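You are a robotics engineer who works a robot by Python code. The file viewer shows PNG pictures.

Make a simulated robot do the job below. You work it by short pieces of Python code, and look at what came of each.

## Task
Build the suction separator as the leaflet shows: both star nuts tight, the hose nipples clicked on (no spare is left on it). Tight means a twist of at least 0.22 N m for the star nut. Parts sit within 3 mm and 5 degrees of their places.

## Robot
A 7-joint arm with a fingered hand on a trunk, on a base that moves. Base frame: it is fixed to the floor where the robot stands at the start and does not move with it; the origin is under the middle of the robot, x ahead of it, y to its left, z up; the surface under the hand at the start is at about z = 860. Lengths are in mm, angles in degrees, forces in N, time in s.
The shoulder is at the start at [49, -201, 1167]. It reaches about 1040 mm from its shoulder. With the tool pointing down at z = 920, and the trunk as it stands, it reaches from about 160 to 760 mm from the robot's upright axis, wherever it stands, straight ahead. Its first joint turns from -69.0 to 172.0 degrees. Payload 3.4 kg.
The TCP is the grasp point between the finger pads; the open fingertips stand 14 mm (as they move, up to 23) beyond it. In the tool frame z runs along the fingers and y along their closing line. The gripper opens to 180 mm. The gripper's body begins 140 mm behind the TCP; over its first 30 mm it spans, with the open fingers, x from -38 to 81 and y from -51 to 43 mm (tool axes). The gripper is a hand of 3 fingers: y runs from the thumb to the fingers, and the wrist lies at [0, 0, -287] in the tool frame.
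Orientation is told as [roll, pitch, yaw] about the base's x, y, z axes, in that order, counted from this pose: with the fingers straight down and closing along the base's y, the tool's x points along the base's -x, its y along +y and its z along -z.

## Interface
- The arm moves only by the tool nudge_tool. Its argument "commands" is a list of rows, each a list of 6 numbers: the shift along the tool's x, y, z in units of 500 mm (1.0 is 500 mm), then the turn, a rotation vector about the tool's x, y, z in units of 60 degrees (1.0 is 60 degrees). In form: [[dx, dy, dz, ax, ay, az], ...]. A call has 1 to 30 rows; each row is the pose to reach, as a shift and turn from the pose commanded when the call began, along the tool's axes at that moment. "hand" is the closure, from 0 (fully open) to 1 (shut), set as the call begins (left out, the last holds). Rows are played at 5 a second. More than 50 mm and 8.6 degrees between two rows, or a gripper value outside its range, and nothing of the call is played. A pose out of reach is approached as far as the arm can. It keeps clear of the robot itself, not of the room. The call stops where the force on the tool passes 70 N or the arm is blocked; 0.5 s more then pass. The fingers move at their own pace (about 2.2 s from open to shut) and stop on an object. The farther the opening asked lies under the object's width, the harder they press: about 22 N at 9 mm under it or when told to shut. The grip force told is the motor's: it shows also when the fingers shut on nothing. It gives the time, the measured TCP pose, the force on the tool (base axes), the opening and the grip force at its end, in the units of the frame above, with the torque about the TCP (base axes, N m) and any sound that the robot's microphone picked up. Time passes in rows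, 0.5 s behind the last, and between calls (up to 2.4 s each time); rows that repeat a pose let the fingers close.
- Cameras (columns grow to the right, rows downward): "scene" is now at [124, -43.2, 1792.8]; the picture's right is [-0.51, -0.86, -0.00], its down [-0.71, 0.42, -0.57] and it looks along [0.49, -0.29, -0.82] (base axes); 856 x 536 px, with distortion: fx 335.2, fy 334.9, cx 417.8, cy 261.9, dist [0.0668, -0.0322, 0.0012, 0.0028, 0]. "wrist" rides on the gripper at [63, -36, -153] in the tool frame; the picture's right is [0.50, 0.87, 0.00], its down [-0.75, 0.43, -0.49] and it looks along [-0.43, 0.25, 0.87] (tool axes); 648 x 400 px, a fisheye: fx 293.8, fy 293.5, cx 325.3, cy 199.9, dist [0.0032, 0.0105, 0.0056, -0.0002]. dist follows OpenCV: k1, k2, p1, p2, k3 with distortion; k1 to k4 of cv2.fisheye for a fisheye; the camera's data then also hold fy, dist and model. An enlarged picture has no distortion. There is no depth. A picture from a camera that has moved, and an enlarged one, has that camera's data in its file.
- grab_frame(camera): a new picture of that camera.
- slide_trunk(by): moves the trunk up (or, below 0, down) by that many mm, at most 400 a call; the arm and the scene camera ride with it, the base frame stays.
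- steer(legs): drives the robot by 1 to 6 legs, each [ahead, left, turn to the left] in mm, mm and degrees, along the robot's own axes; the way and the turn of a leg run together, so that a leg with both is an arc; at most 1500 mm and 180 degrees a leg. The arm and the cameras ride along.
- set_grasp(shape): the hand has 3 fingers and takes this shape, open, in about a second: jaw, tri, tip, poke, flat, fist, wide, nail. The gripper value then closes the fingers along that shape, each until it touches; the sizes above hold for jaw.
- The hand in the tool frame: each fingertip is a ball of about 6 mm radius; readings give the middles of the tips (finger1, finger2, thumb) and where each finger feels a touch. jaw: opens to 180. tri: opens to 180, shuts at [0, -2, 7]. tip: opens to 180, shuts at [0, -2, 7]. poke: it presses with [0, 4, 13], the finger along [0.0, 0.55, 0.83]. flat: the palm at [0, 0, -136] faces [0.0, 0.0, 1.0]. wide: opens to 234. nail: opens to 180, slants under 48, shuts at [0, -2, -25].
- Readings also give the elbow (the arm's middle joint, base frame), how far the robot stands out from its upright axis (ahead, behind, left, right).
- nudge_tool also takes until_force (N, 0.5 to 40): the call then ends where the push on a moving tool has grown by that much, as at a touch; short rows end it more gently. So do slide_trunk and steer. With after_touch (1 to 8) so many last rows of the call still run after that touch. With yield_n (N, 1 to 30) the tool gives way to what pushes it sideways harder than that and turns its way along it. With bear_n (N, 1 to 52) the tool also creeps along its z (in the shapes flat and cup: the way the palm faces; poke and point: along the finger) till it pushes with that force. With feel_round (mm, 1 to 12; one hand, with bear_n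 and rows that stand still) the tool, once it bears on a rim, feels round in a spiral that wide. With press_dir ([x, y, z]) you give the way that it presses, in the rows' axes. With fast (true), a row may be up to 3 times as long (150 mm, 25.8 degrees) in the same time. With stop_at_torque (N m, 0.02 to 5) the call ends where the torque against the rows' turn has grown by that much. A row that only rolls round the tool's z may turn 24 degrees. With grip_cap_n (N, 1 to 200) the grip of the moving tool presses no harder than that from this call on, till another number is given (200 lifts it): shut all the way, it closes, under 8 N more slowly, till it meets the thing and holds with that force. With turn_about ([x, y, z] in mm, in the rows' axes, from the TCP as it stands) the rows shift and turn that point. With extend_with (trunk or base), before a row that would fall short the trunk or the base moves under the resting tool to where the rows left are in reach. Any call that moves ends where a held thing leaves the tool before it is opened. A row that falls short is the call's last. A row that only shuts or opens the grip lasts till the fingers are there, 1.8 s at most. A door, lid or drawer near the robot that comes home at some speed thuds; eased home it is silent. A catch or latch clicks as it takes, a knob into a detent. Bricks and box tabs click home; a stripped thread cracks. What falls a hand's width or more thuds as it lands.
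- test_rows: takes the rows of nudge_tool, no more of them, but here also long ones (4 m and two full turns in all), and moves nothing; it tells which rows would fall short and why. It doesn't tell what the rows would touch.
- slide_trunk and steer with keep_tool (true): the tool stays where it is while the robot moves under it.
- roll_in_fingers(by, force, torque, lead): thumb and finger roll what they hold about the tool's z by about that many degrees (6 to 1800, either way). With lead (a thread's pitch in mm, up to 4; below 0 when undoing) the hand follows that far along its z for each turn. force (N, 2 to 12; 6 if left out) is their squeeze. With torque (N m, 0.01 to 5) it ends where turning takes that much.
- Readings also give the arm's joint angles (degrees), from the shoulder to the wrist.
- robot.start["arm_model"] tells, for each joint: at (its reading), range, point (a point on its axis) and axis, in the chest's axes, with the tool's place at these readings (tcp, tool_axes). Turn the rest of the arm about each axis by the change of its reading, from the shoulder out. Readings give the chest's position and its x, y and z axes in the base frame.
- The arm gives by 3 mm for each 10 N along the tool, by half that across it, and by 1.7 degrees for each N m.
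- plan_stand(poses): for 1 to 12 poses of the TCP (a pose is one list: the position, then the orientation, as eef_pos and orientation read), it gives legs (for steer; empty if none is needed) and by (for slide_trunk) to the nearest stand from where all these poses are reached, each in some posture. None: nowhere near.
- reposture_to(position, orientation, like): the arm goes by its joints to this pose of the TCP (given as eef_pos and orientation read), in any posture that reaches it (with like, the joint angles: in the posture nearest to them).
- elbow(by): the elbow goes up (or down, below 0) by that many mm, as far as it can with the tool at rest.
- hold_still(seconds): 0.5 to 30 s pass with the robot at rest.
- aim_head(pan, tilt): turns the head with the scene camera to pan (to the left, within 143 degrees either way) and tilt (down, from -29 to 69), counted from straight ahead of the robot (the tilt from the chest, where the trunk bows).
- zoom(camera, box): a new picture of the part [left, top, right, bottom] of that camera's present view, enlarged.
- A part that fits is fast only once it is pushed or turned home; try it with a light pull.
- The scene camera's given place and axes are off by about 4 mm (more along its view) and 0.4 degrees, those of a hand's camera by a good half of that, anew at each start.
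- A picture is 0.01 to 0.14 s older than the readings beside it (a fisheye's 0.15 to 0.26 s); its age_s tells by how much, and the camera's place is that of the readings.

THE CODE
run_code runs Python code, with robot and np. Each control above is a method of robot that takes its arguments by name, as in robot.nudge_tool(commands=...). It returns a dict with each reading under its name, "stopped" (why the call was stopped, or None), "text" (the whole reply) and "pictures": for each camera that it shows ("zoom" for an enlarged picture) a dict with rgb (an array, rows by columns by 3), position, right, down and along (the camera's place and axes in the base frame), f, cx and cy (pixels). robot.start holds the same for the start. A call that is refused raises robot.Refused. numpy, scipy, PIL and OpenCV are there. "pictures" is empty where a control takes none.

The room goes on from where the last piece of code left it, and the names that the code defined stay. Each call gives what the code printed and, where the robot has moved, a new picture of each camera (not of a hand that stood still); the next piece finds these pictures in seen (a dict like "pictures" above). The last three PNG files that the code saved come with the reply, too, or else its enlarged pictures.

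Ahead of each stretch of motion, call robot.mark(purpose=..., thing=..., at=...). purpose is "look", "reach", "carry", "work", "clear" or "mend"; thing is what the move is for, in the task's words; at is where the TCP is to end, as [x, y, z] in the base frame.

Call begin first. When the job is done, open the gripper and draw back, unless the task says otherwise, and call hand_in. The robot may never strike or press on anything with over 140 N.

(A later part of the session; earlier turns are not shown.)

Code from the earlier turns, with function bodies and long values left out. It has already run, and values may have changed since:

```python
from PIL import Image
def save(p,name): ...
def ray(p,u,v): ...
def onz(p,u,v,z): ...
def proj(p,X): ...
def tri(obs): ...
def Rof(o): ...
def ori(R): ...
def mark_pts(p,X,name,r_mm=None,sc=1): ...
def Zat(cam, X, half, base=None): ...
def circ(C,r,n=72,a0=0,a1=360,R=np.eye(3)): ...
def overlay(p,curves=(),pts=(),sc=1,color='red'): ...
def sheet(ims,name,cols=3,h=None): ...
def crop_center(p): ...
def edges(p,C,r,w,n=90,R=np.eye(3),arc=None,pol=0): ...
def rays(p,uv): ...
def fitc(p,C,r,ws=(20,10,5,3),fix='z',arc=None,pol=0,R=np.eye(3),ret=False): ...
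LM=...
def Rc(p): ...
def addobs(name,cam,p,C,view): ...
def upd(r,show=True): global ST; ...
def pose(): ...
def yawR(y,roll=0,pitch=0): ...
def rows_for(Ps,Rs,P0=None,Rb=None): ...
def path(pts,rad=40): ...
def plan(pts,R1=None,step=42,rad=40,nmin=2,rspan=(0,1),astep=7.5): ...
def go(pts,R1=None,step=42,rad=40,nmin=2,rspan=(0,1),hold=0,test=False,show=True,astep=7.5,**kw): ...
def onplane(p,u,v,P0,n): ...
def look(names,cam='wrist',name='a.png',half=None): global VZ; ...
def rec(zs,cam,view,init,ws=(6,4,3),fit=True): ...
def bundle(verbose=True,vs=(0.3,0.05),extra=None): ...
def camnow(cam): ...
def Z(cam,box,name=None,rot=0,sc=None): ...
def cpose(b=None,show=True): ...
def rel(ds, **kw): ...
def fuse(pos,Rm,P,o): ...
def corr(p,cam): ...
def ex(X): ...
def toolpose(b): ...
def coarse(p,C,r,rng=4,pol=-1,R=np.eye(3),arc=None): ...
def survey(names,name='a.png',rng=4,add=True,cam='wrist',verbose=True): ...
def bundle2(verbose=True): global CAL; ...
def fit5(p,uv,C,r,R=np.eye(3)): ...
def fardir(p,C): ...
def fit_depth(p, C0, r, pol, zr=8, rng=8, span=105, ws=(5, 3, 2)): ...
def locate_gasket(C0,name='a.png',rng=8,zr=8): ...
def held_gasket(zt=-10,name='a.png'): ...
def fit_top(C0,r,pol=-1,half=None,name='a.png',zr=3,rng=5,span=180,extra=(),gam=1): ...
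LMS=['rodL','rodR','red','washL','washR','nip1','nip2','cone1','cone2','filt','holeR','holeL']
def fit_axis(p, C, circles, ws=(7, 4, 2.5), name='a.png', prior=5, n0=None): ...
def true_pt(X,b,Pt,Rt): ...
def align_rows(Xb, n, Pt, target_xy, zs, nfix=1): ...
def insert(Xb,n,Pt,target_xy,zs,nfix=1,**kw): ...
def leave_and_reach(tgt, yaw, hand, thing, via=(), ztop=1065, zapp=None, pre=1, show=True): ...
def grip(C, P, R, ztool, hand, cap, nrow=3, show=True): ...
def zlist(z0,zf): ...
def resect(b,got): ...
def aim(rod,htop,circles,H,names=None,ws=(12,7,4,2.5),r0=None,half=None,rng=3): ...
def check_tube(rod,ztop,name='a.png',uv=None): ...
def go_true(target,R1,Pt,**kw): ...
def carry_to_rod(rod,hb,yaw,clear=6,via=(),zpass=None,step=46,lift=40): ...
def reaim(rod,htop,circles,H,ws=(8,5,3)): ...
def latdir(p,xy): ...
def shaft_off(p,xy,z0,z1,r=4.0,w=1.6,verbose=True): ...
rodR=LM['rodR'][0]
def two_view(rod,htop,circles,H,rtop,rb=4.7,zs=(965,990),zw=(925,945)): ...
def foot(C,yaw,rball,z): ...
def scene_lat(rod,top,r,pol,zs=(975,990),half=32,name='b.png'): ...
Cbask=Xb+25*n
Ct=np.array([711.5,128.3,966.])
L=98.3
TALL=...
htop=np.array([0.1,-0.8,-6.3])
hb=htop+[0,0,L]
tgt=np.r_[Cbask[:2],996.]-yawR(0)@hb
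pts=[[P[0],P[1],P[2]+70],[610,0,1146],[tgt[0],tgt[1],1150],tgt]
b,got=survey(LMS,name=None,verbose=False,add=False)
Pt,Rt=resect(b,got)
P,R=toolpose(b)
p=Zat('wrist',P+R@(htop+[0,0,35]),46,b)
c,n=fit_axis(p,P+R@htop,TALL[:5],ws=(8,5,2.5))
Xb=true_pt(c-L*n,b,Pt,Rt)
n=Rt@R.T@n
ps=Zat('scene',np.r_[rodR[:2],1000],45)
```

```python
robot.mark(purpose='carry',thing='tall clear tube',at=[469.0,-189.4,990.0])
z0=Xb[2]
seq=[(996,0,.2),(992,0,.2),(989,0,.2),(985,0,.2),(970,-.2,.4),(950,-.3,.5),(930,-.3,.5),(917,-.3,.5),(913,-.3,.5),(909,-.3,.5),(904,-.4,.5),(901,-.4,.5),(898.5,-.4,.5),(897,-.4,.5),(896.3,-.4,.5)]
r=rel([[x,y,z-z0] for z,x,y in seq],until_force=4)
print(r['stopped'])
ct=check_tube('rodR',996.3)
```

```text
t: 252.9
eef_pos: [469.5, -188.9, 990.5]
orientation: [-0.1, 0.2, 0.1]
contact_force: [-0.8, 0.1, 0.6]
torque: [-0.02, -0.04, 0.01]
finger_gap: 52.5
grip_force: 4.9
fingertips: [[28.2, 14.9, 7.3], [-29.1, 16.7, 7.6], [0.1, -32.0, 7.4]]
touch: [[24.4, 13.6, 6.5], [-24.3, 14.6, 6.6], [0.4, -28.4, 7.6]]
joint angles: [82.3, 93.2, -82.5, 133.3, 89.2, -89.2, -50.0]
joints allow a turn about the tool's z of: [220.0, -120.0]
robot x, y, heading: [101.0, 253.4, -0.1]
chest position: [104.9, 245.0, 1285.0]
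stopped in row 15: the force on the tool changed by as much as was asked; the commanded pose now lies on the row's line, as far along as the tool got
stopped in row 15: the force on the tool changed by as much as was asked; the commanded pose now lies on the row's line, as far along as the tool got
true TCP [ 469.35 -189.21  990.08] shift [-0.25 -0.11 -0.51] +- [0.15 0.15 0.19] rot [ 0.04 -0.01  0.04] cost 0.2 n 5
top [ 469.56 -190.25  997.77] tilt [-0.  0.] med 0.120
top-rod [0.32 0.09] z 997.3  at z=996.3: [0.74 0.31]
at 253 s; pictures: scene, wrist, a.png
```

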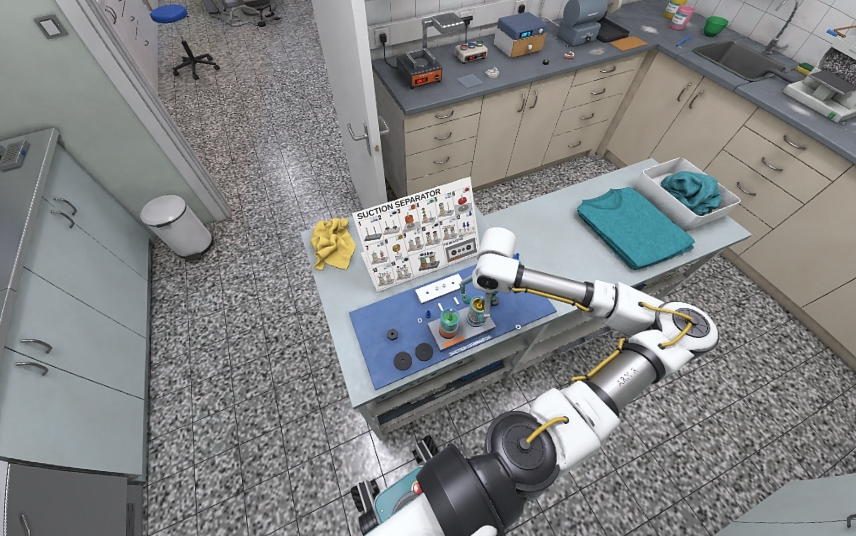

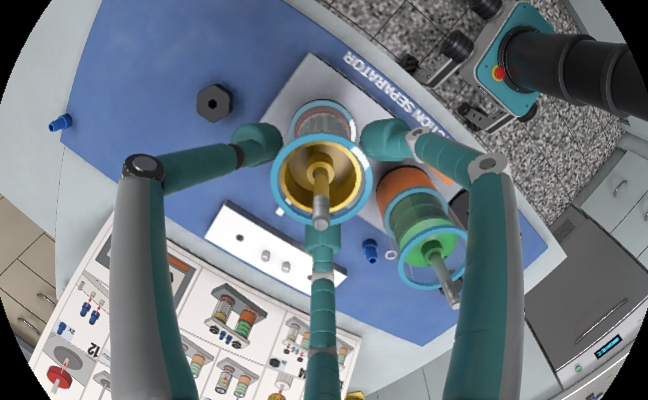

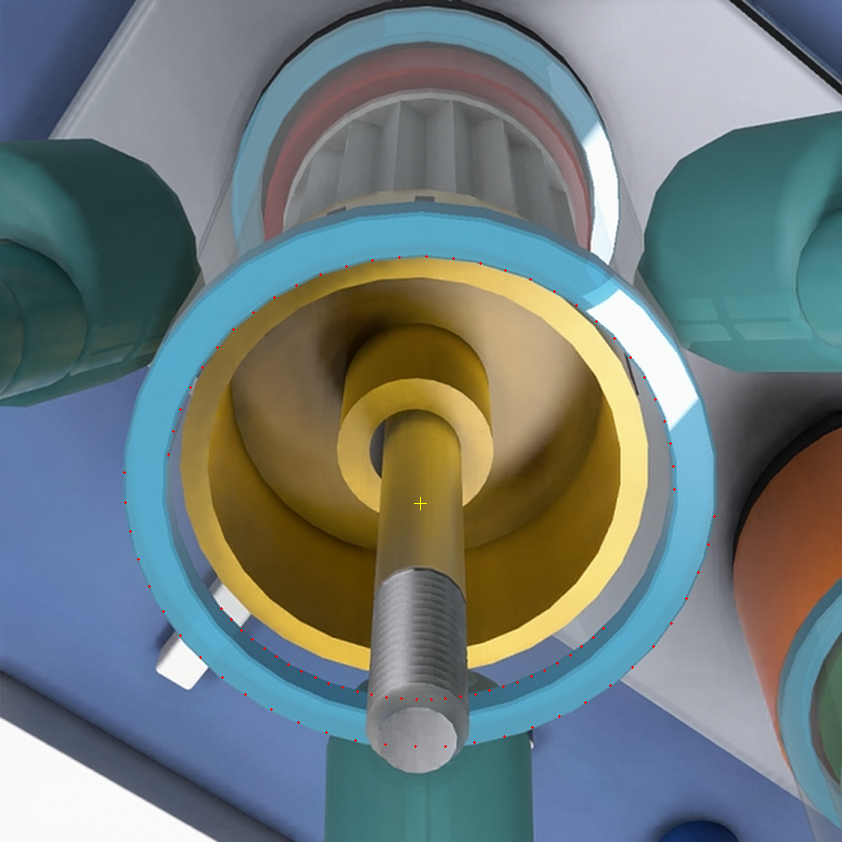

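```python
def tpose(X,yaw,via=None):
    P,R=pose()
    pts=[[P[0],P[1],1070]]+([via] if via is not None else [])+[[X[0],X[1],max(1070,X[2])],X]
    Ps,Rs=plan(pts,yawR(yaw),140,40,2,(0.1,0.7),20)
    t=robot.test_rows(commands=rows_for(Ps,Rs))['text']; return t.split('\nfingertips')[0]
for nm,X,yaw in [('g1',[476,78,862],-60),('g2',[467,5,862],-67),('rodL',[481,-91,1045],-60),('plate',[631,-160,880],-7),('nip1',[567,-71,890],0),('nip2',[600,-476,890],0),('washL',[567,-37,885],0),('washR',[384,-304,885],0),('nutL',[565,66,880],0),('nutR',[498,-297,880],0)]:
    print(nm,tpose(np.array(X,float),yaw))
```

```text
g1 every row is in reach
g2 would fall short: row 5, 6 (row 5: joint 2, 4 at its end (1 is at the shoulder); short by 24.0 mm and 7.0 degrees; another posture of the arm reaches the last pose; with extend_with the robot looks for a place from which the rows are in reach)
rodL every row is in reach
plate every row is in reach
nip1 every row is in reach
nip2 every row is in reach
washL every row is in reach
washR every row is in reach
nutL every row is in reach
nutR every row is in reach
at 253 s; pictures: scene, wrist
```

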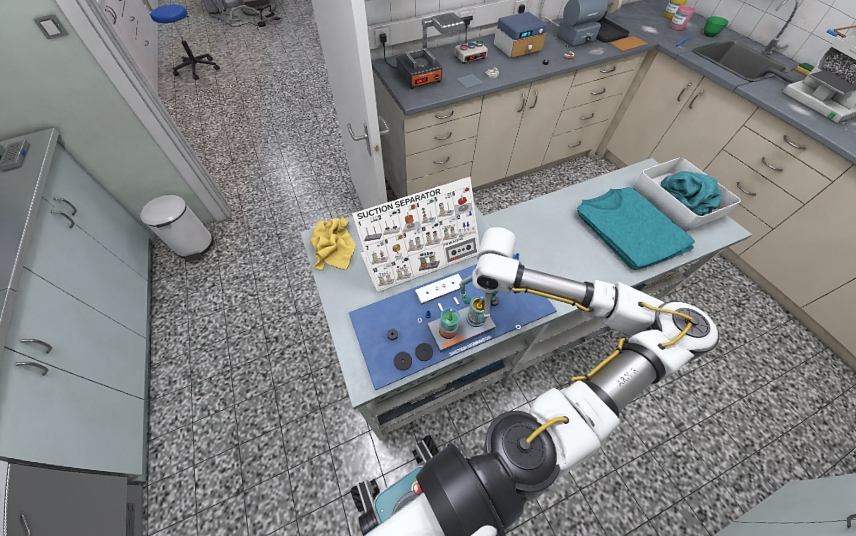

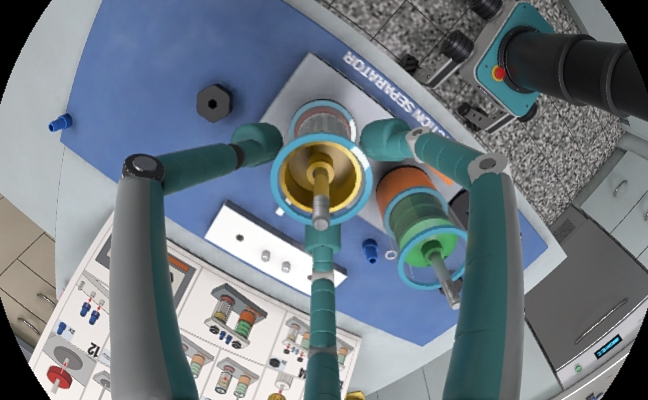

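```python
P,R=pose()
robot.mark(purpose='clear',thing='tall clear tube',at=[P[0],P[1],1068])
r=rel([[0,0,z] for z in [0,0,4,30,60,78]],hand=0.63,show=False)
robot.mark(purpose='reach',thing='gasket',at=[476,78,880])
r=upd(robot.steer(legs=[[-56,-95,0]]))
ct=check_tube('rodR',996.5)
for nm,X,yaw in [('g1',[476,78,862],-60),('g2',[467,5,862],-67),('nip2',[600,-476,890],0),('washR',[384,-304,885],0)]:
    print(nm,tpose(np.array(X,float),yaw))
```

```text
t: 257.3
eef_pos: [412.0, -286.2, 1067.6]
orientation: [-0.1, 0.2, -0.1]
contact_force: [-0.9, 0.4, -0.5]
torque: [0.0, 0.01, 0.03]
finger_gap: 66.3
grip_force: 0.1
fingertips: [[33.5, 18.9, 6.7], [-34.4, 20.0, 7.4], [0.2, -39.7, 7.9]]
joint angles: [87.7, 92.1, -73.4, 132.1, 98.8, -100.1, -49.4]
robot x, y, heading: [41.9, 152.7, -0.3]
chest position: [48.6, 148.4, 1284.2]
true TCP [ 412.25 -284.19 1068.47] shift [0.12 1.96 0.66] +- [0.22 0.25 0.22] rot [-0.05 -0.01  0.08] cost 1.7 n 7
top [ 469.11 -192.46  996.95] tilt [ 0. -0.] med 0.073
top-rod [ 0.12 -0.04] z 997.5  at z=996.5: [0.68 0.56]
g1 every row is in reach
g2 every row is in reach
nip2 every row is in reach
washR every row is in reach
at 257 s; pictures: scene, wrist, a.png
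```

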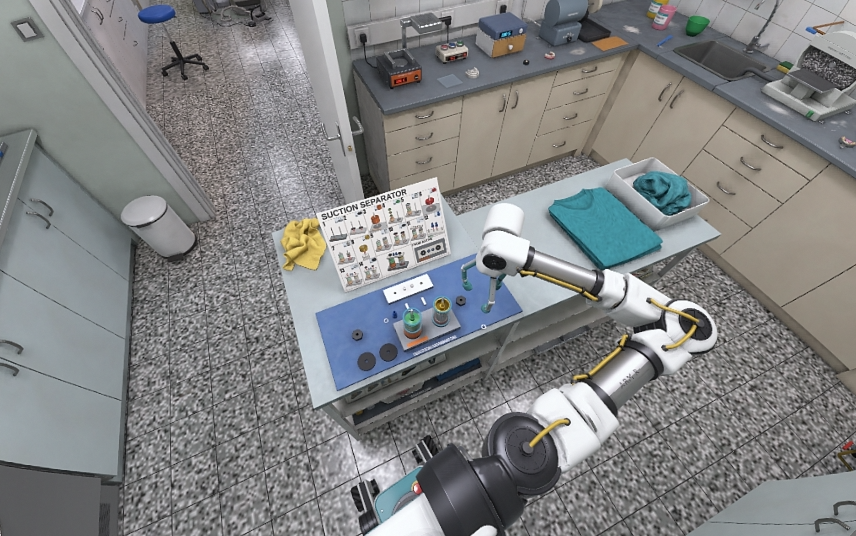

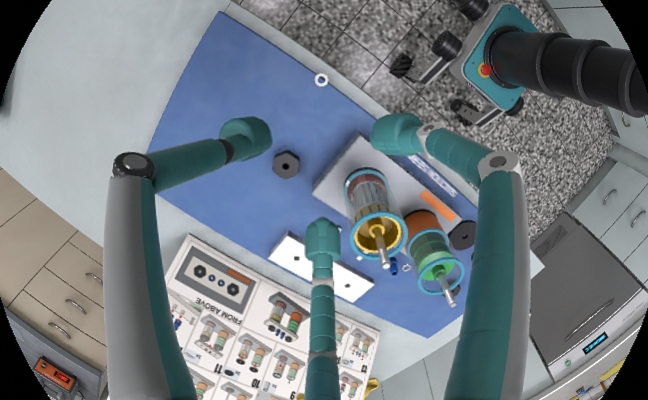

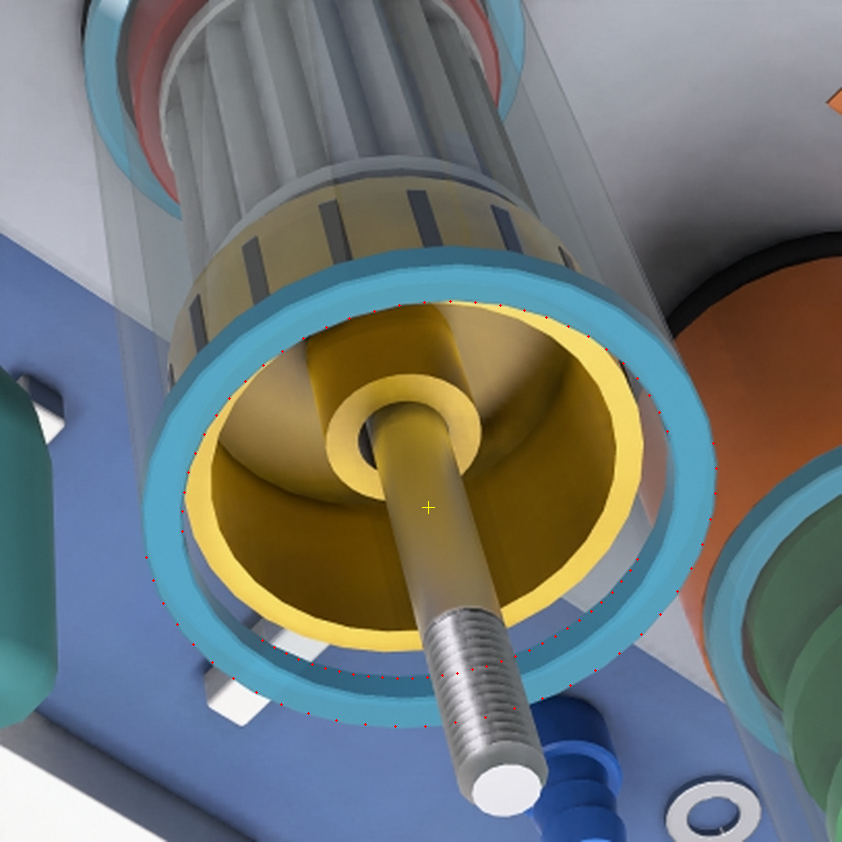

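```python
bs=camnow('scene')
p1=Z('scene',[330,235,400,292]); p2=Z('scene',[385,205,455,275])
sheet([p1,p2],'a.png',2,h=600)
G={}
ims=[]
for k,C0 in [('g1',[476,78,873.5]),('g2',[467,5,873.5])]:
    C0=np.array(C0,float); p=Zat('scene',C0,42,bs)
    C1,sc=coarse(p,C0,28.4,6,1); a=fardir(p,C1); C2,r2,q=fitc(p,C1,28.4,ws=(5,3,2),pol=1,arc=(a-100,a+100)); print(k,C2,r2,q); G[k]=C2
    ims.append(overlay(p,[circ(C2,r2),circ(C2,5.28)],[C2]))
sheet(ims,'b.png',2,h=420)
b,got=survey(LMS,name=None,add=False,cam='scene')
```

```text
g1 [475.78  77.62 873.5 ] 28.472839084761862 0.96
g2 [466.8    6.19 873.5 ] 28.486193903991452 0.92
rodL d [ 0.41 -0.41] r 2.98/2.97 q 1.00 sc 5.0 
rodR d [ 0.37 -0.38] r 2.95/2.97 q 1.00 sc 5.0 
washL d [ 0.39 -0.28] r 7.85/7.85 q 1.00 sc 5.0 
washR d [ 0.44 -0.44] r 7.84/7.85 q 1.00 sc 5.0 
nip1 d [ 0.37 -0.31] r 5.48/5.45 q 1.00 sc 5.0 
nip2 d [51.21 -5.35] r 52.54/5.40 q 0.62 sc 1.3 REJ
holeR d [ 0.3  -0.33] r 4.88/4.92 q 1.00 sc 5.0 
holeL d [ 0.47 -0.05] r 4.90/4.92 q 1.00 sc 5.0
at 257 s; pictures: a.png, b.png
```

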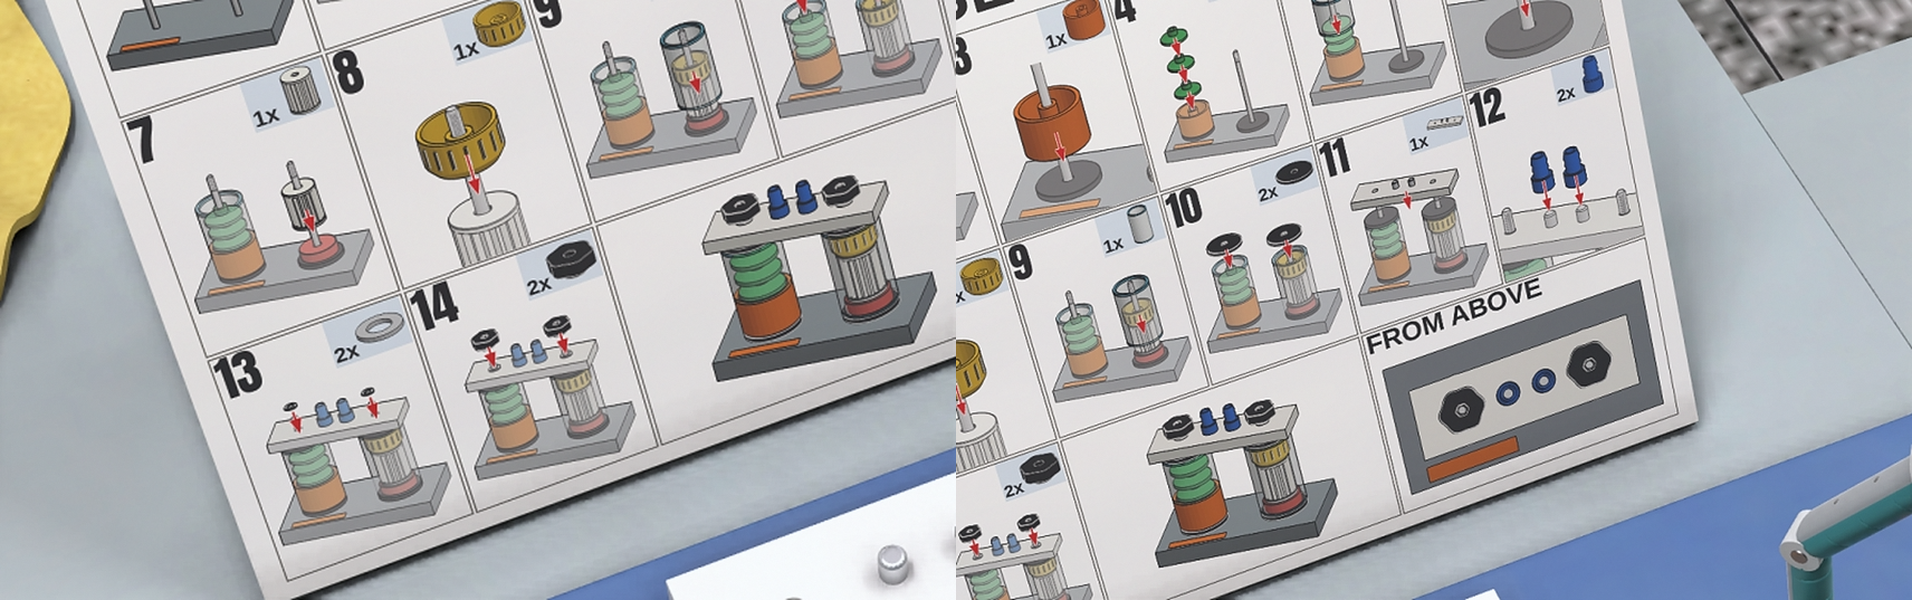

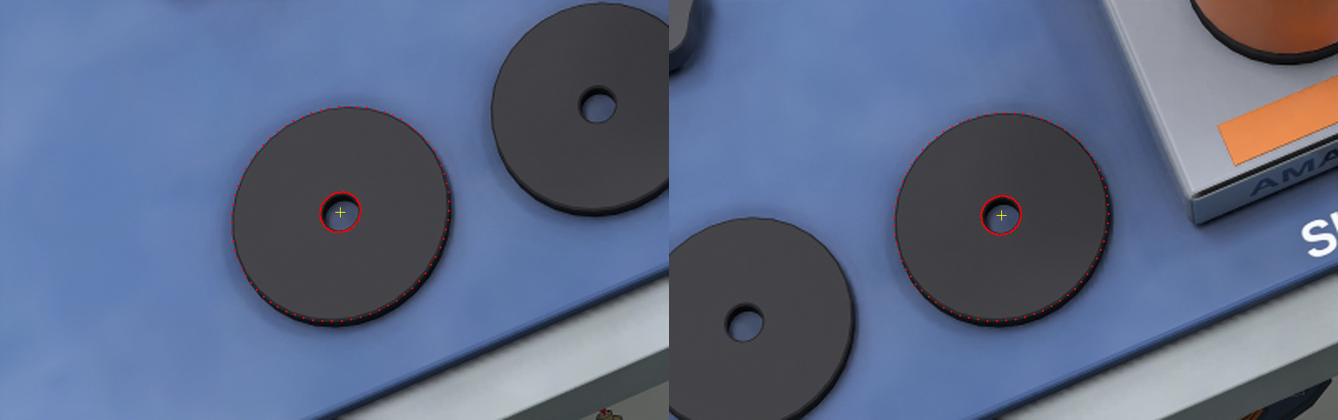

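```python
import linecache
ks=[k for k in linecache.cache if str(k).startswith('code')]
ks.sort(key=lambda k:int(k[4:]))
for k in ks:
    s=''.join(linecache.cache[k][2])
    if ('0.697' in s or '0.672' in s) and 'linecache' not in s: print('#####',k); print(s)
```

```text
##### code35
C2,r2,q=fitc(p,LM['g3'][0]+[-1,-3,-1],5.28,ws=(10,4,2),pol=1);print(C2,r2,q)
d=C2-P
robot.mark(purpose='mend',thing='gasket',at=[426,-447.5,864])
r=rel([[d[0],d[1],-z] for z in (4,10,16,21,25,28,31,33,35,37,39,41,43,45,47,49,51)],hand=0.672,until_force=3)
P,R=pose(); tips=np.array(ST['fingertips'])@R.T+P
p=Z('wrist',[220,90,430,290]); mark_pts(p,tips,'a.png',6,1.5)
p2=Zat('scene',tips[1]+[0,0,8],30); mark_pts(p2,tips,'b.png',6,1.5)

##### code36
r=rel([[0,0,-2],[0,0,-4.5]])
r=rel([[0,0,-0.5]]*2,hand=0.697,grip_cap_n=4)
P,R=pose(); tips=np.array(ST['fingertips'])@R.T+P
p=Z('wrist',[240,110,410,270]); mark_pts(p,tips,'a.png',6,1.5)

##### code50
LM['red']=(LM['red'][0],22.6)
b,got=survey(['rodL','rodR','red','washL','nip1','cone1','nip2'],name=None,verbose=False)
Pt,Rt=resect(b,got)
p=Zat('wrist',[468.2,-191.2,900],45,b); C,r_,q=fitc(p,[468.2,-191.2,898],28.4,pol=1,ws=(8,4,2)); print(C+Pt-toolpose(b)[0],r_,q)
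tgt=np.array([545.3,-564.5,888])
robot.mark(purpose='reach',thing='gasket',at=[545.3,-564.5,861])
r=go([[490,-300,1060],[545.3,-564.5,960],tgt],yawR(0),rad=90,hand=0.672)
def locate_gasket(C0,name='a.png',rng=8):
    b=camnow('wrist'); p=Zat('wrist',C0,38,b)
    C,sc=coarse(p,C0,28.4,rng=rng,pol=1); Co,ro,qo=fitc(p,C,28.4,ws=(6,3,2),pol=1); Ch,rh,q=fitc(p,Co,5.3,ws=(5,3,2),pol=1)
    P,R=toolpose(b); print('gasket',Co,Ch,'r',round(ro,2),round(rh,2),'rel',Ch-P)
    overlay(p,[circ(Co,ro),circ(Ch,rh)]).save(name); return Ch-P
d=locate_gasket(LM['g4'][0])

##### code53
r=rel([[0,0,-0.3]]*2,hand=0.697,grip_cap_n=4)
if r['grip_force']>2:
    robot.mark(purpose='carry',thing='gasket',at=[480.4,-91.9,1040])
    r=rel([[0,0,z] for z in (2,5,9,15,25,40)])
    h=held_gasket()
at 257 s; pictures: none, as the robot has not moved
```

```python
g1=np.array([475.4,78.0,873.5]); g2=np.array([466.4,6.55,873.5])
GN=np.array([0.7,-1.8,0])
tgt=np.r_[(g1-yawR(-60)@GN)[:2],881]
robot.mark(purpose='reach',thing='gasket',at=[tgt[0],tgt[1],863])
upd(robot.set_grasp(shape='nail'),False)
r=go([[455,-30,1070],[tgt[0],tgt[1],1020],tgt],yawR(-60),step=46,rad=60,rspan=(0,0.75),hand=0.672,hold=2)
d=locate_gasket(g1,zr=4.5,rng=5)
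```

```text
t: 261.7
eef_pos: [477.4, 77.9, 881.7]
orientation: [-0.1, 0.2, -60.0]
contact_force: [-0.4, -0.1, -0.2]
mean force: [-0.21, 0.3, -0.2]
torque: [-0.03, -0.03, 0.0]
finger_gap: 59.1
grip_force: 0.0
fingertips: [[30.6, 17.7, -9.4], [-30.7, 18.0, -10.3], [-0.4, -36.0, -10.2]]
joint angles: [73.6, 40.4, -91.4, 128.0, 71.7, -88.2, 57.8]
joints allow a turn about the tool's z of: [120.0, -230.0]
robot x, y, heading: [39.7, 156.9, -0.2]
chest position: [50.9, 152.0, 1286.5]
gasket [473.69  79.79 876.19] 0.82 rel [-3.92  2.05 -5.58] tool [ 3.71 -2.37  5.6 ]
at 262 s; pictures: scene, wrist, a.png
```

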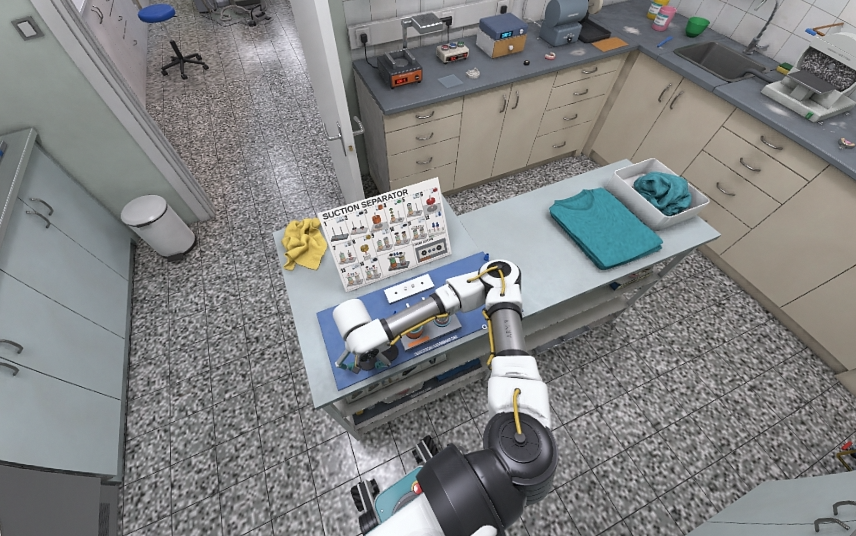

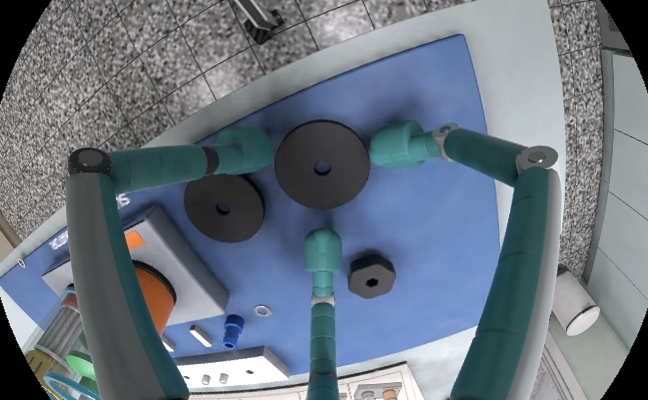

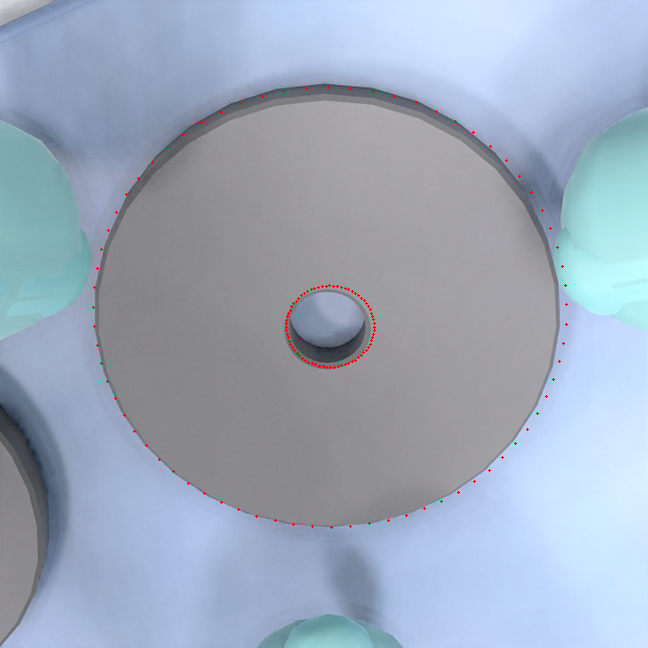

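```python
def locate_gasket2(C0,name='a.png'):
    b=camnow('wrist'); p=Zat('wrist',C0,38,b); P,R=toolpose(b)
    C,sc=coarse(p,np.array(C0,float),28.41,6,1); a=fardir(p,C)
    Co,ro,q=fitc(p,C-[0,0,.6],28.41,ws=(9,5,3,2),pol=1,arc=(a-100,a+100)); o=p['position']; Co=o+(Co-o)*28.41/ro+[0,0,.6]
    g=dict(p); g['rgb']=np.clip((p['rgb'].astype(float)/255)**0.5*300,0,255).astype(np.uint8); g.pop('_g',None)
    print('gasket',Co,round(q,2),'rel',Co-P,'tool',R.T@(Co-P))
    overlay(g,[circ(Co-[0,0,.6],28.41),circ(Co,5.28)]).save(name); return Co-P
d=locate_gasket2(g1)
```

```text
gasket [474.76  78.67 873.81] 1.0 rel [-2.85  0.93 -7.95] tool [ 2.19 -2.    7.97]
at 262 s; pictures: a.png
```

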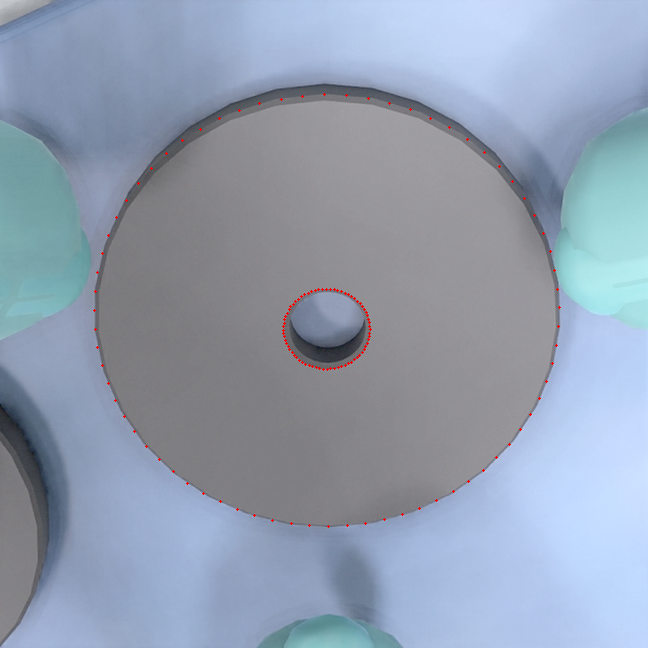

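```python
GN=np.array([0.3,-1.3,0])
def pick_gasket(d):
    P,R=pose(); e=d-R@GN; h0=-d[2]+6+3
    zs=[1.5,4,h0-8,h0-4,h0-1,h0+1,h0+2.5,h0+4,h0+5.5]
    r=rel([[e[0]*min(1,(i+1)/2),e[1]*min(1,(i+1)/2),-z] for i,z in enumerate(zs)],until_force=11)
    p=Z('wrist',[240,110,410,270]); save(p,'b.png')
    return r
r=pick_gasket(d)
```

```text
t: 264.1
eef_pos: [476.5, 79.5, 866.1]
orientation: [-0.2, 0.1, -60.0]
contact_force: [-0.8, 0.5, 1.9]
torque: [-0.01, 0.06, 0.01]
finger_gap: 59.0
grip_force: 0.1
fingertips: [[30.6, 17.7, -9.4], [-30.7, 18.0, -10.3], [-0.4, -36.0, -10.2]]
touch: [-, [-30.4, 17.0, -3.5], [-0.7, -36.6, -2.2]]
joint angles: [72.0, 39.9, -92.3, 127.0, 69.7, -87.4, 57.6]
joints allow a turn about the tool's z of: [130.0, -230.0]
robot x, y, heading: [39.6, 156.9, -0.2]
chest position: [50.1, 152.3, 1285.3]
stopped in row 9: the force on the tool changed by as much as was asked; the commanded pose now lies on the row's line, as far along as the tool got
at 264 s; pictures: scene, wrist, b.png
```

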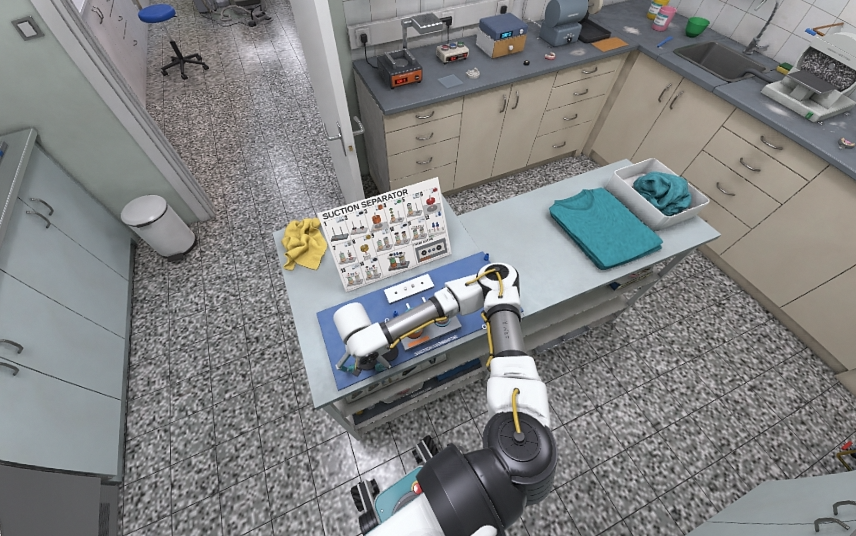

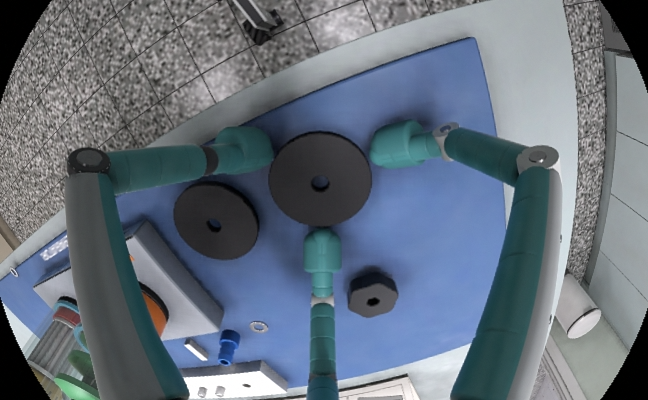

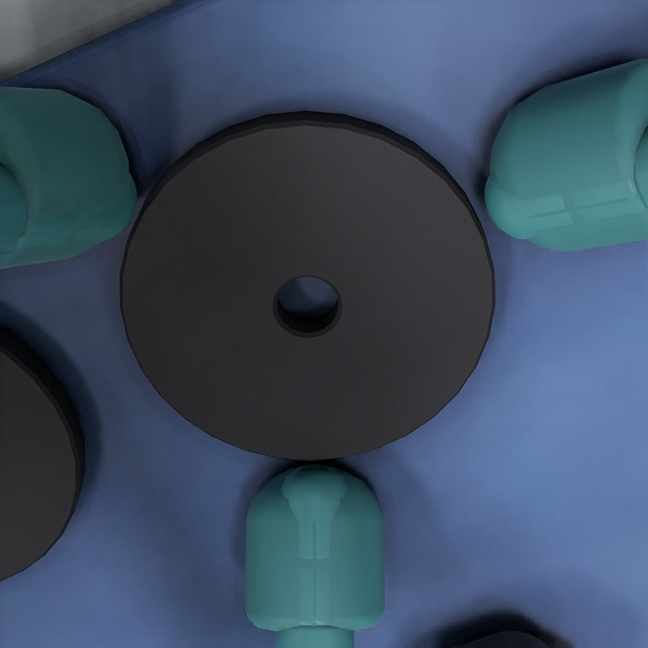

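```python
r=rel([[-0.2,-0.3,-2],[-0.3,-0.5,-4.5]])
r=rel([[0,0,-0.4]]*2,hand=0.697,grip_cap_n=4)
if r['grip_force']>2:
    robot.mark(purpose='carry',thing='gasket',at=[481,-91,995])
    r=rel([[0,0,z] for z in (2,5,9,15,25,40)])
    h=held_gasket()
```

```text
t: 264.7
eef_pos: [475.4, 79.5, 865.5]
orientation: [0.0, 0.1, -60.0]
contact_force: [-0.1, 1.9, 9.0]
torque: [-0.08, 0.01, 0.04]
finger_gap: 59.1
grip_force: 0.1
fingertips: [[30.6, 17.7, -9.4], [-30.7, 18.0, -10.3], [-0.4, -36.0, -10.2]]
touch: [[28.7, 17.3, -2.8], [-30.3, 17.4, -3.2], [-1.2, -36.4, -3.2]]
joint angles: [71.8, 40.0, -92.3, 127.1, 69.4, -87.3, 57.6]
joints allow a turn about the tool's z of: [130.0, -230.0]
robot x, y, heading: [39.8, 156.9, -0.2]
chest position: [49.8, 152.7, 1285.5]
t: 265.4
eef_pos: [475.8, 78.4, 863.4]
orientation: [0.0, 0.3, -59.9]
contact_force: [-0.5, -0.9, 7.3]
torque: [-0.04, 0.01, 0.03]
finger_gap: 57.9
grip_force: 4.0
fingertips: [[27.9, 16.2, -12.4], [-27.9, 15.5, -12.0], [-0.2, -32.7, -12.4]]
touch: [[24.9, 15.0, -6.4], [-24.6, 15.2, -6.5], [-1.0, -31.6, -6.4]]
joint angles: [71.7, 39.9, -92.4, 126.9, 69.2, -87.2, 57.5]
joints allow a turn about the tool's z of: [130.0, -230.0]
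robot x, y, heading: [39.7, 156.9, -0.2]
chest position: [49.4, 153.6, 1285.0]
t: 267.1
eef_pos: [476.7, 80.3, 900.4]
orientation: [-0.1, 0.2, -59.9]
contact_force: [0.2, 1.4, -0.7]
torque: [0.01, 0.01, -0.03]
finger_gap: 57.9
grip_force: 4.0
fingertips: [[27.9, 16.2, -12.4], [-27.9, 15.5, -12.0], [-0.2, -32.7, -12.4]]
touch: [[24.7, 14.8, -10.8], [-23.4, 15.5, -9.9], [-0.6, -27.9, -10.7]]
joint angles: [74.5, 40.5, -89.5, 129.2, 73.8, -90.0, 58.4]
joints allow a turn about the tool's z of: [120.0, -230.0]
robot x, y, heading: [39.8, 156.9, -0.2]
chest position: [50.9, 153.5, 1286.0]
hole [  0.77  -1.58 -10.55] 5.28 1.0 outer [ 0.81 -1.67 -9.95] 0.96
at 267 s; pictures: scene, wrist, a.png
```

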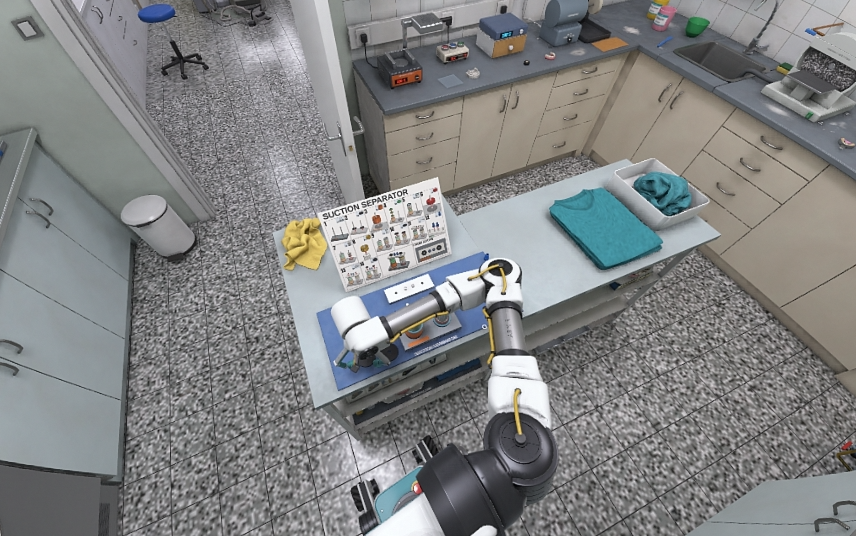

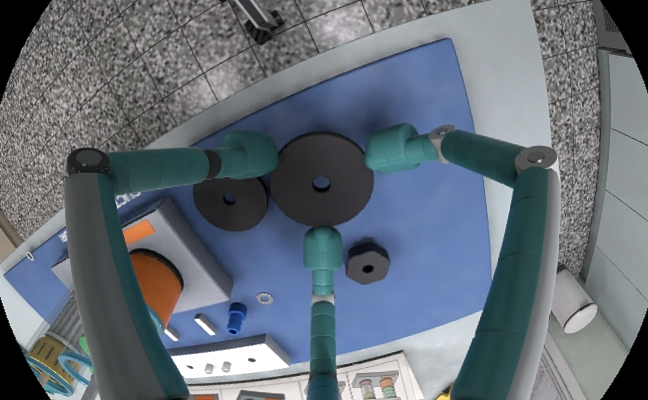

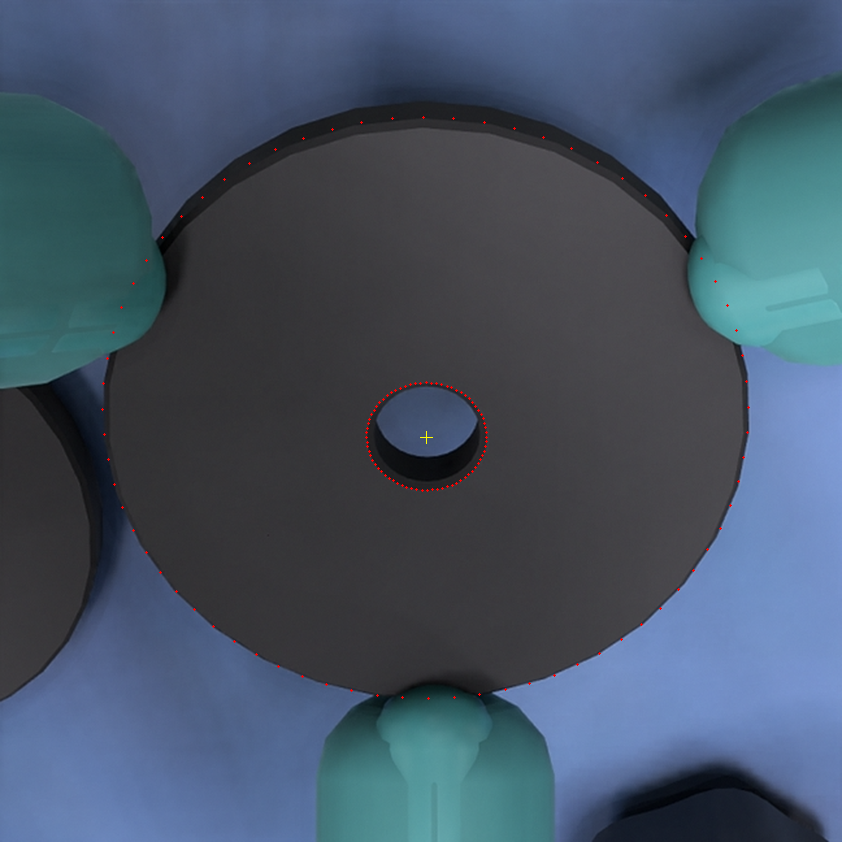

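```python
rodL=LM['rodL'][0]
R1=yawR(-60); tgt=rodL+[0,0,6+4]-R1@h
P,R=pose()
r=go([[P[0],P[1]-10,1020],[tgt[0],tgt[1]+45,1072],[tgt[0],tgt[1],1072],tgt],R1,step=40,rad=30,hold=2)
def aim_gasket(rod):
    b,got=survey(LMS,name=None,verbose=False,add=False); Pt,Rt=resect(b,got); print(list(got))
    h=held_gasket(); X=Pt+Rt@h; print('hole top - rod',X-LM[rod][0]); return X,h,Pt
X,h,Pt=aim_gasket('rodL')
ps=Zat('scene',rodL+[0,0,0],45); Image.fromarray(ps['rgb']).save('b.png')
```

```text
t: 269.9
eef_pos: [480.8, -92.1, 1036.9]
orientation: [-0.1, -0.3, -60.0]
contact_force: [0.3, -0.3, -0.2]
mean force: [0.14, -0.02, -0.41]
torque: [0.0, 0.04, -0.01]
finger_gap: 57.6
grip_force: 3.7
fingertips: [[28.0, 15.7, -12.7], [-27.9, 15.5, -12.0], [-0.2, -32.7, -12.4]]
touch: [[24.2, 14.2, -11.5], [-24.3, 14.9, -9.9], [-1.0, -27.0, -9.8]]
joint angles: [84.7, 64.2, -76.0, 133.5, 93.4, -98.4, 39.0]
joints allow a turn about the tool's z of: [130.0, -210.0]
robot x, y, heading: [39.7, 156.9, -0.2]
chest position: [49.7, 150.2, 1288.6]
true TCP [ 482.66  -93.11 1037.44] shift [ 1.56 -1.04  0.52] +- [0.23 0.4  0.24] rot [ 0.13 -0.11  0.02] cost 2.0 n 5
['rodR', 'washR', 'nip1', 'holeR', 'holeL']
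hole [  0.59  -1.83 -10.47] 5.28 1.0 outer [ 0.75 -1.8  -9.87] 0.94
hole top - rod [-0.68 -2.3   9.92]
at 270 s; pictures: scene, wrist, a.png, b.png
```

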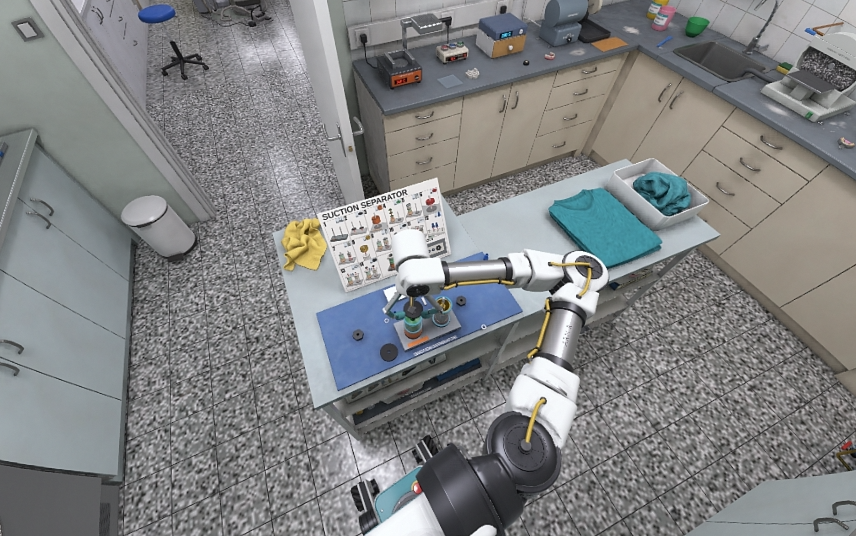

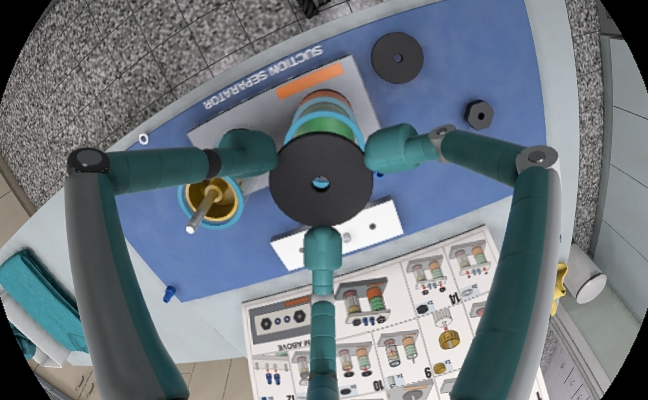

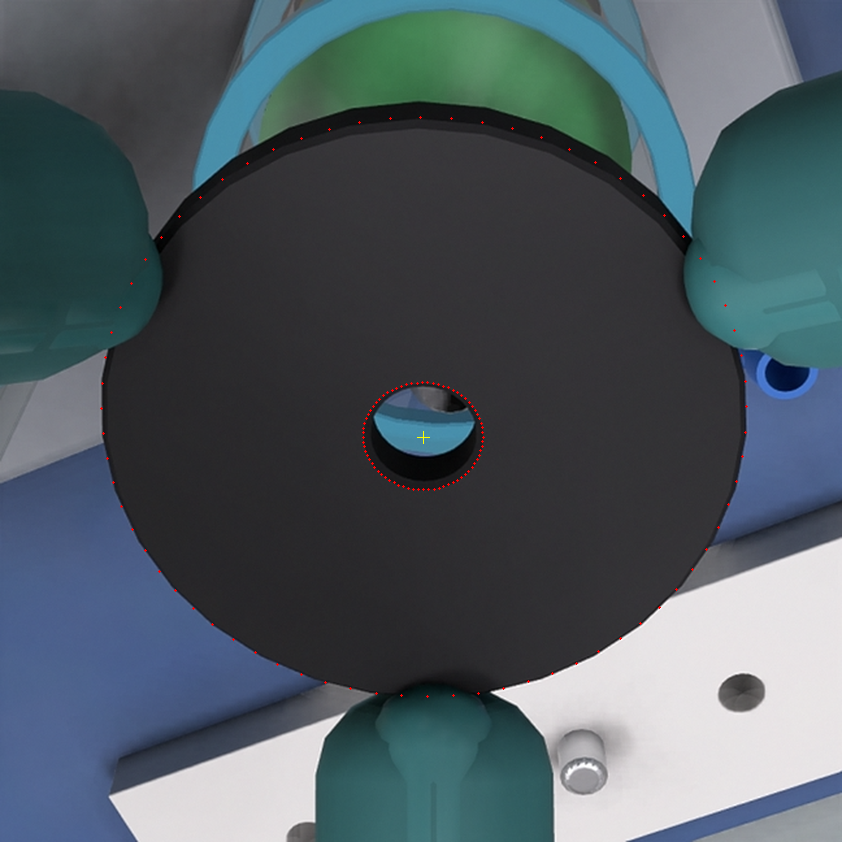

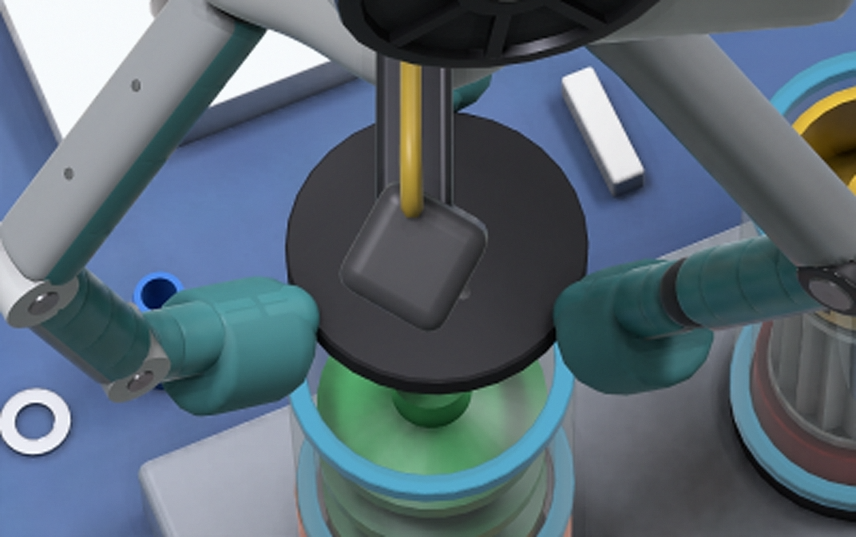

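```python
e=(rodL-X)[:2]
r=rel([[e[0],e[1],z] for z in (-0.5,-2,-4,-7,-11,-15,-15)],until_force=2.5)
print(r['stopped'])
X,h,Pt=aim_gasket('rodL')
```

```text
t: 271.7
eef_pos: [483.3, -90.8, 1020.8]
orientation: [-0.1, -0.3, -60.0]
contact_force: [0.6, 0.0, 0.5]
torque: [-0.05, 0.0, 0.01]
finger_gap: 57.3
grip_force: 3.5
fingertips: [[28.0, 15.7, -12.7], [-27.9, 15.5, -12.0], [-0.1, -31.2, -12.7]]
touch: [[23.1, 15.4, -11.1], [-23.5, 15.4, -9.5], [0.3, -26.8, -11.2]]
joint angles: [82.9, 63.9, -77.0, 133.4, 91.1, -97.1, 39.0]
joints allow a turn about the tool's z of: [130.0, -210.0]
robot x, y, heading: [39.7, 156.9, -0.2]
chest position: [49.7, 150.4, 1288.6]
None
true TCP [ 483.59  -90.77 1020.91] shift [0.24 0.06 0.17] +- [0.15 0.16 0.18] rot [ 0.07 -0.06  0.01] cost 1.2 n 6
['rodL', 'rodR', 'washR', 'nip1', 'holeR', 'holeL']
hole [  0.58  -1.66 -10.52] 5.28 0.97 outer [ 0.72 -1.71 -9.92] 0.96
hole top - rod [ 0.37  0.1  -6.55]
at 272 s; pictures: scene, wrist, a.png
```

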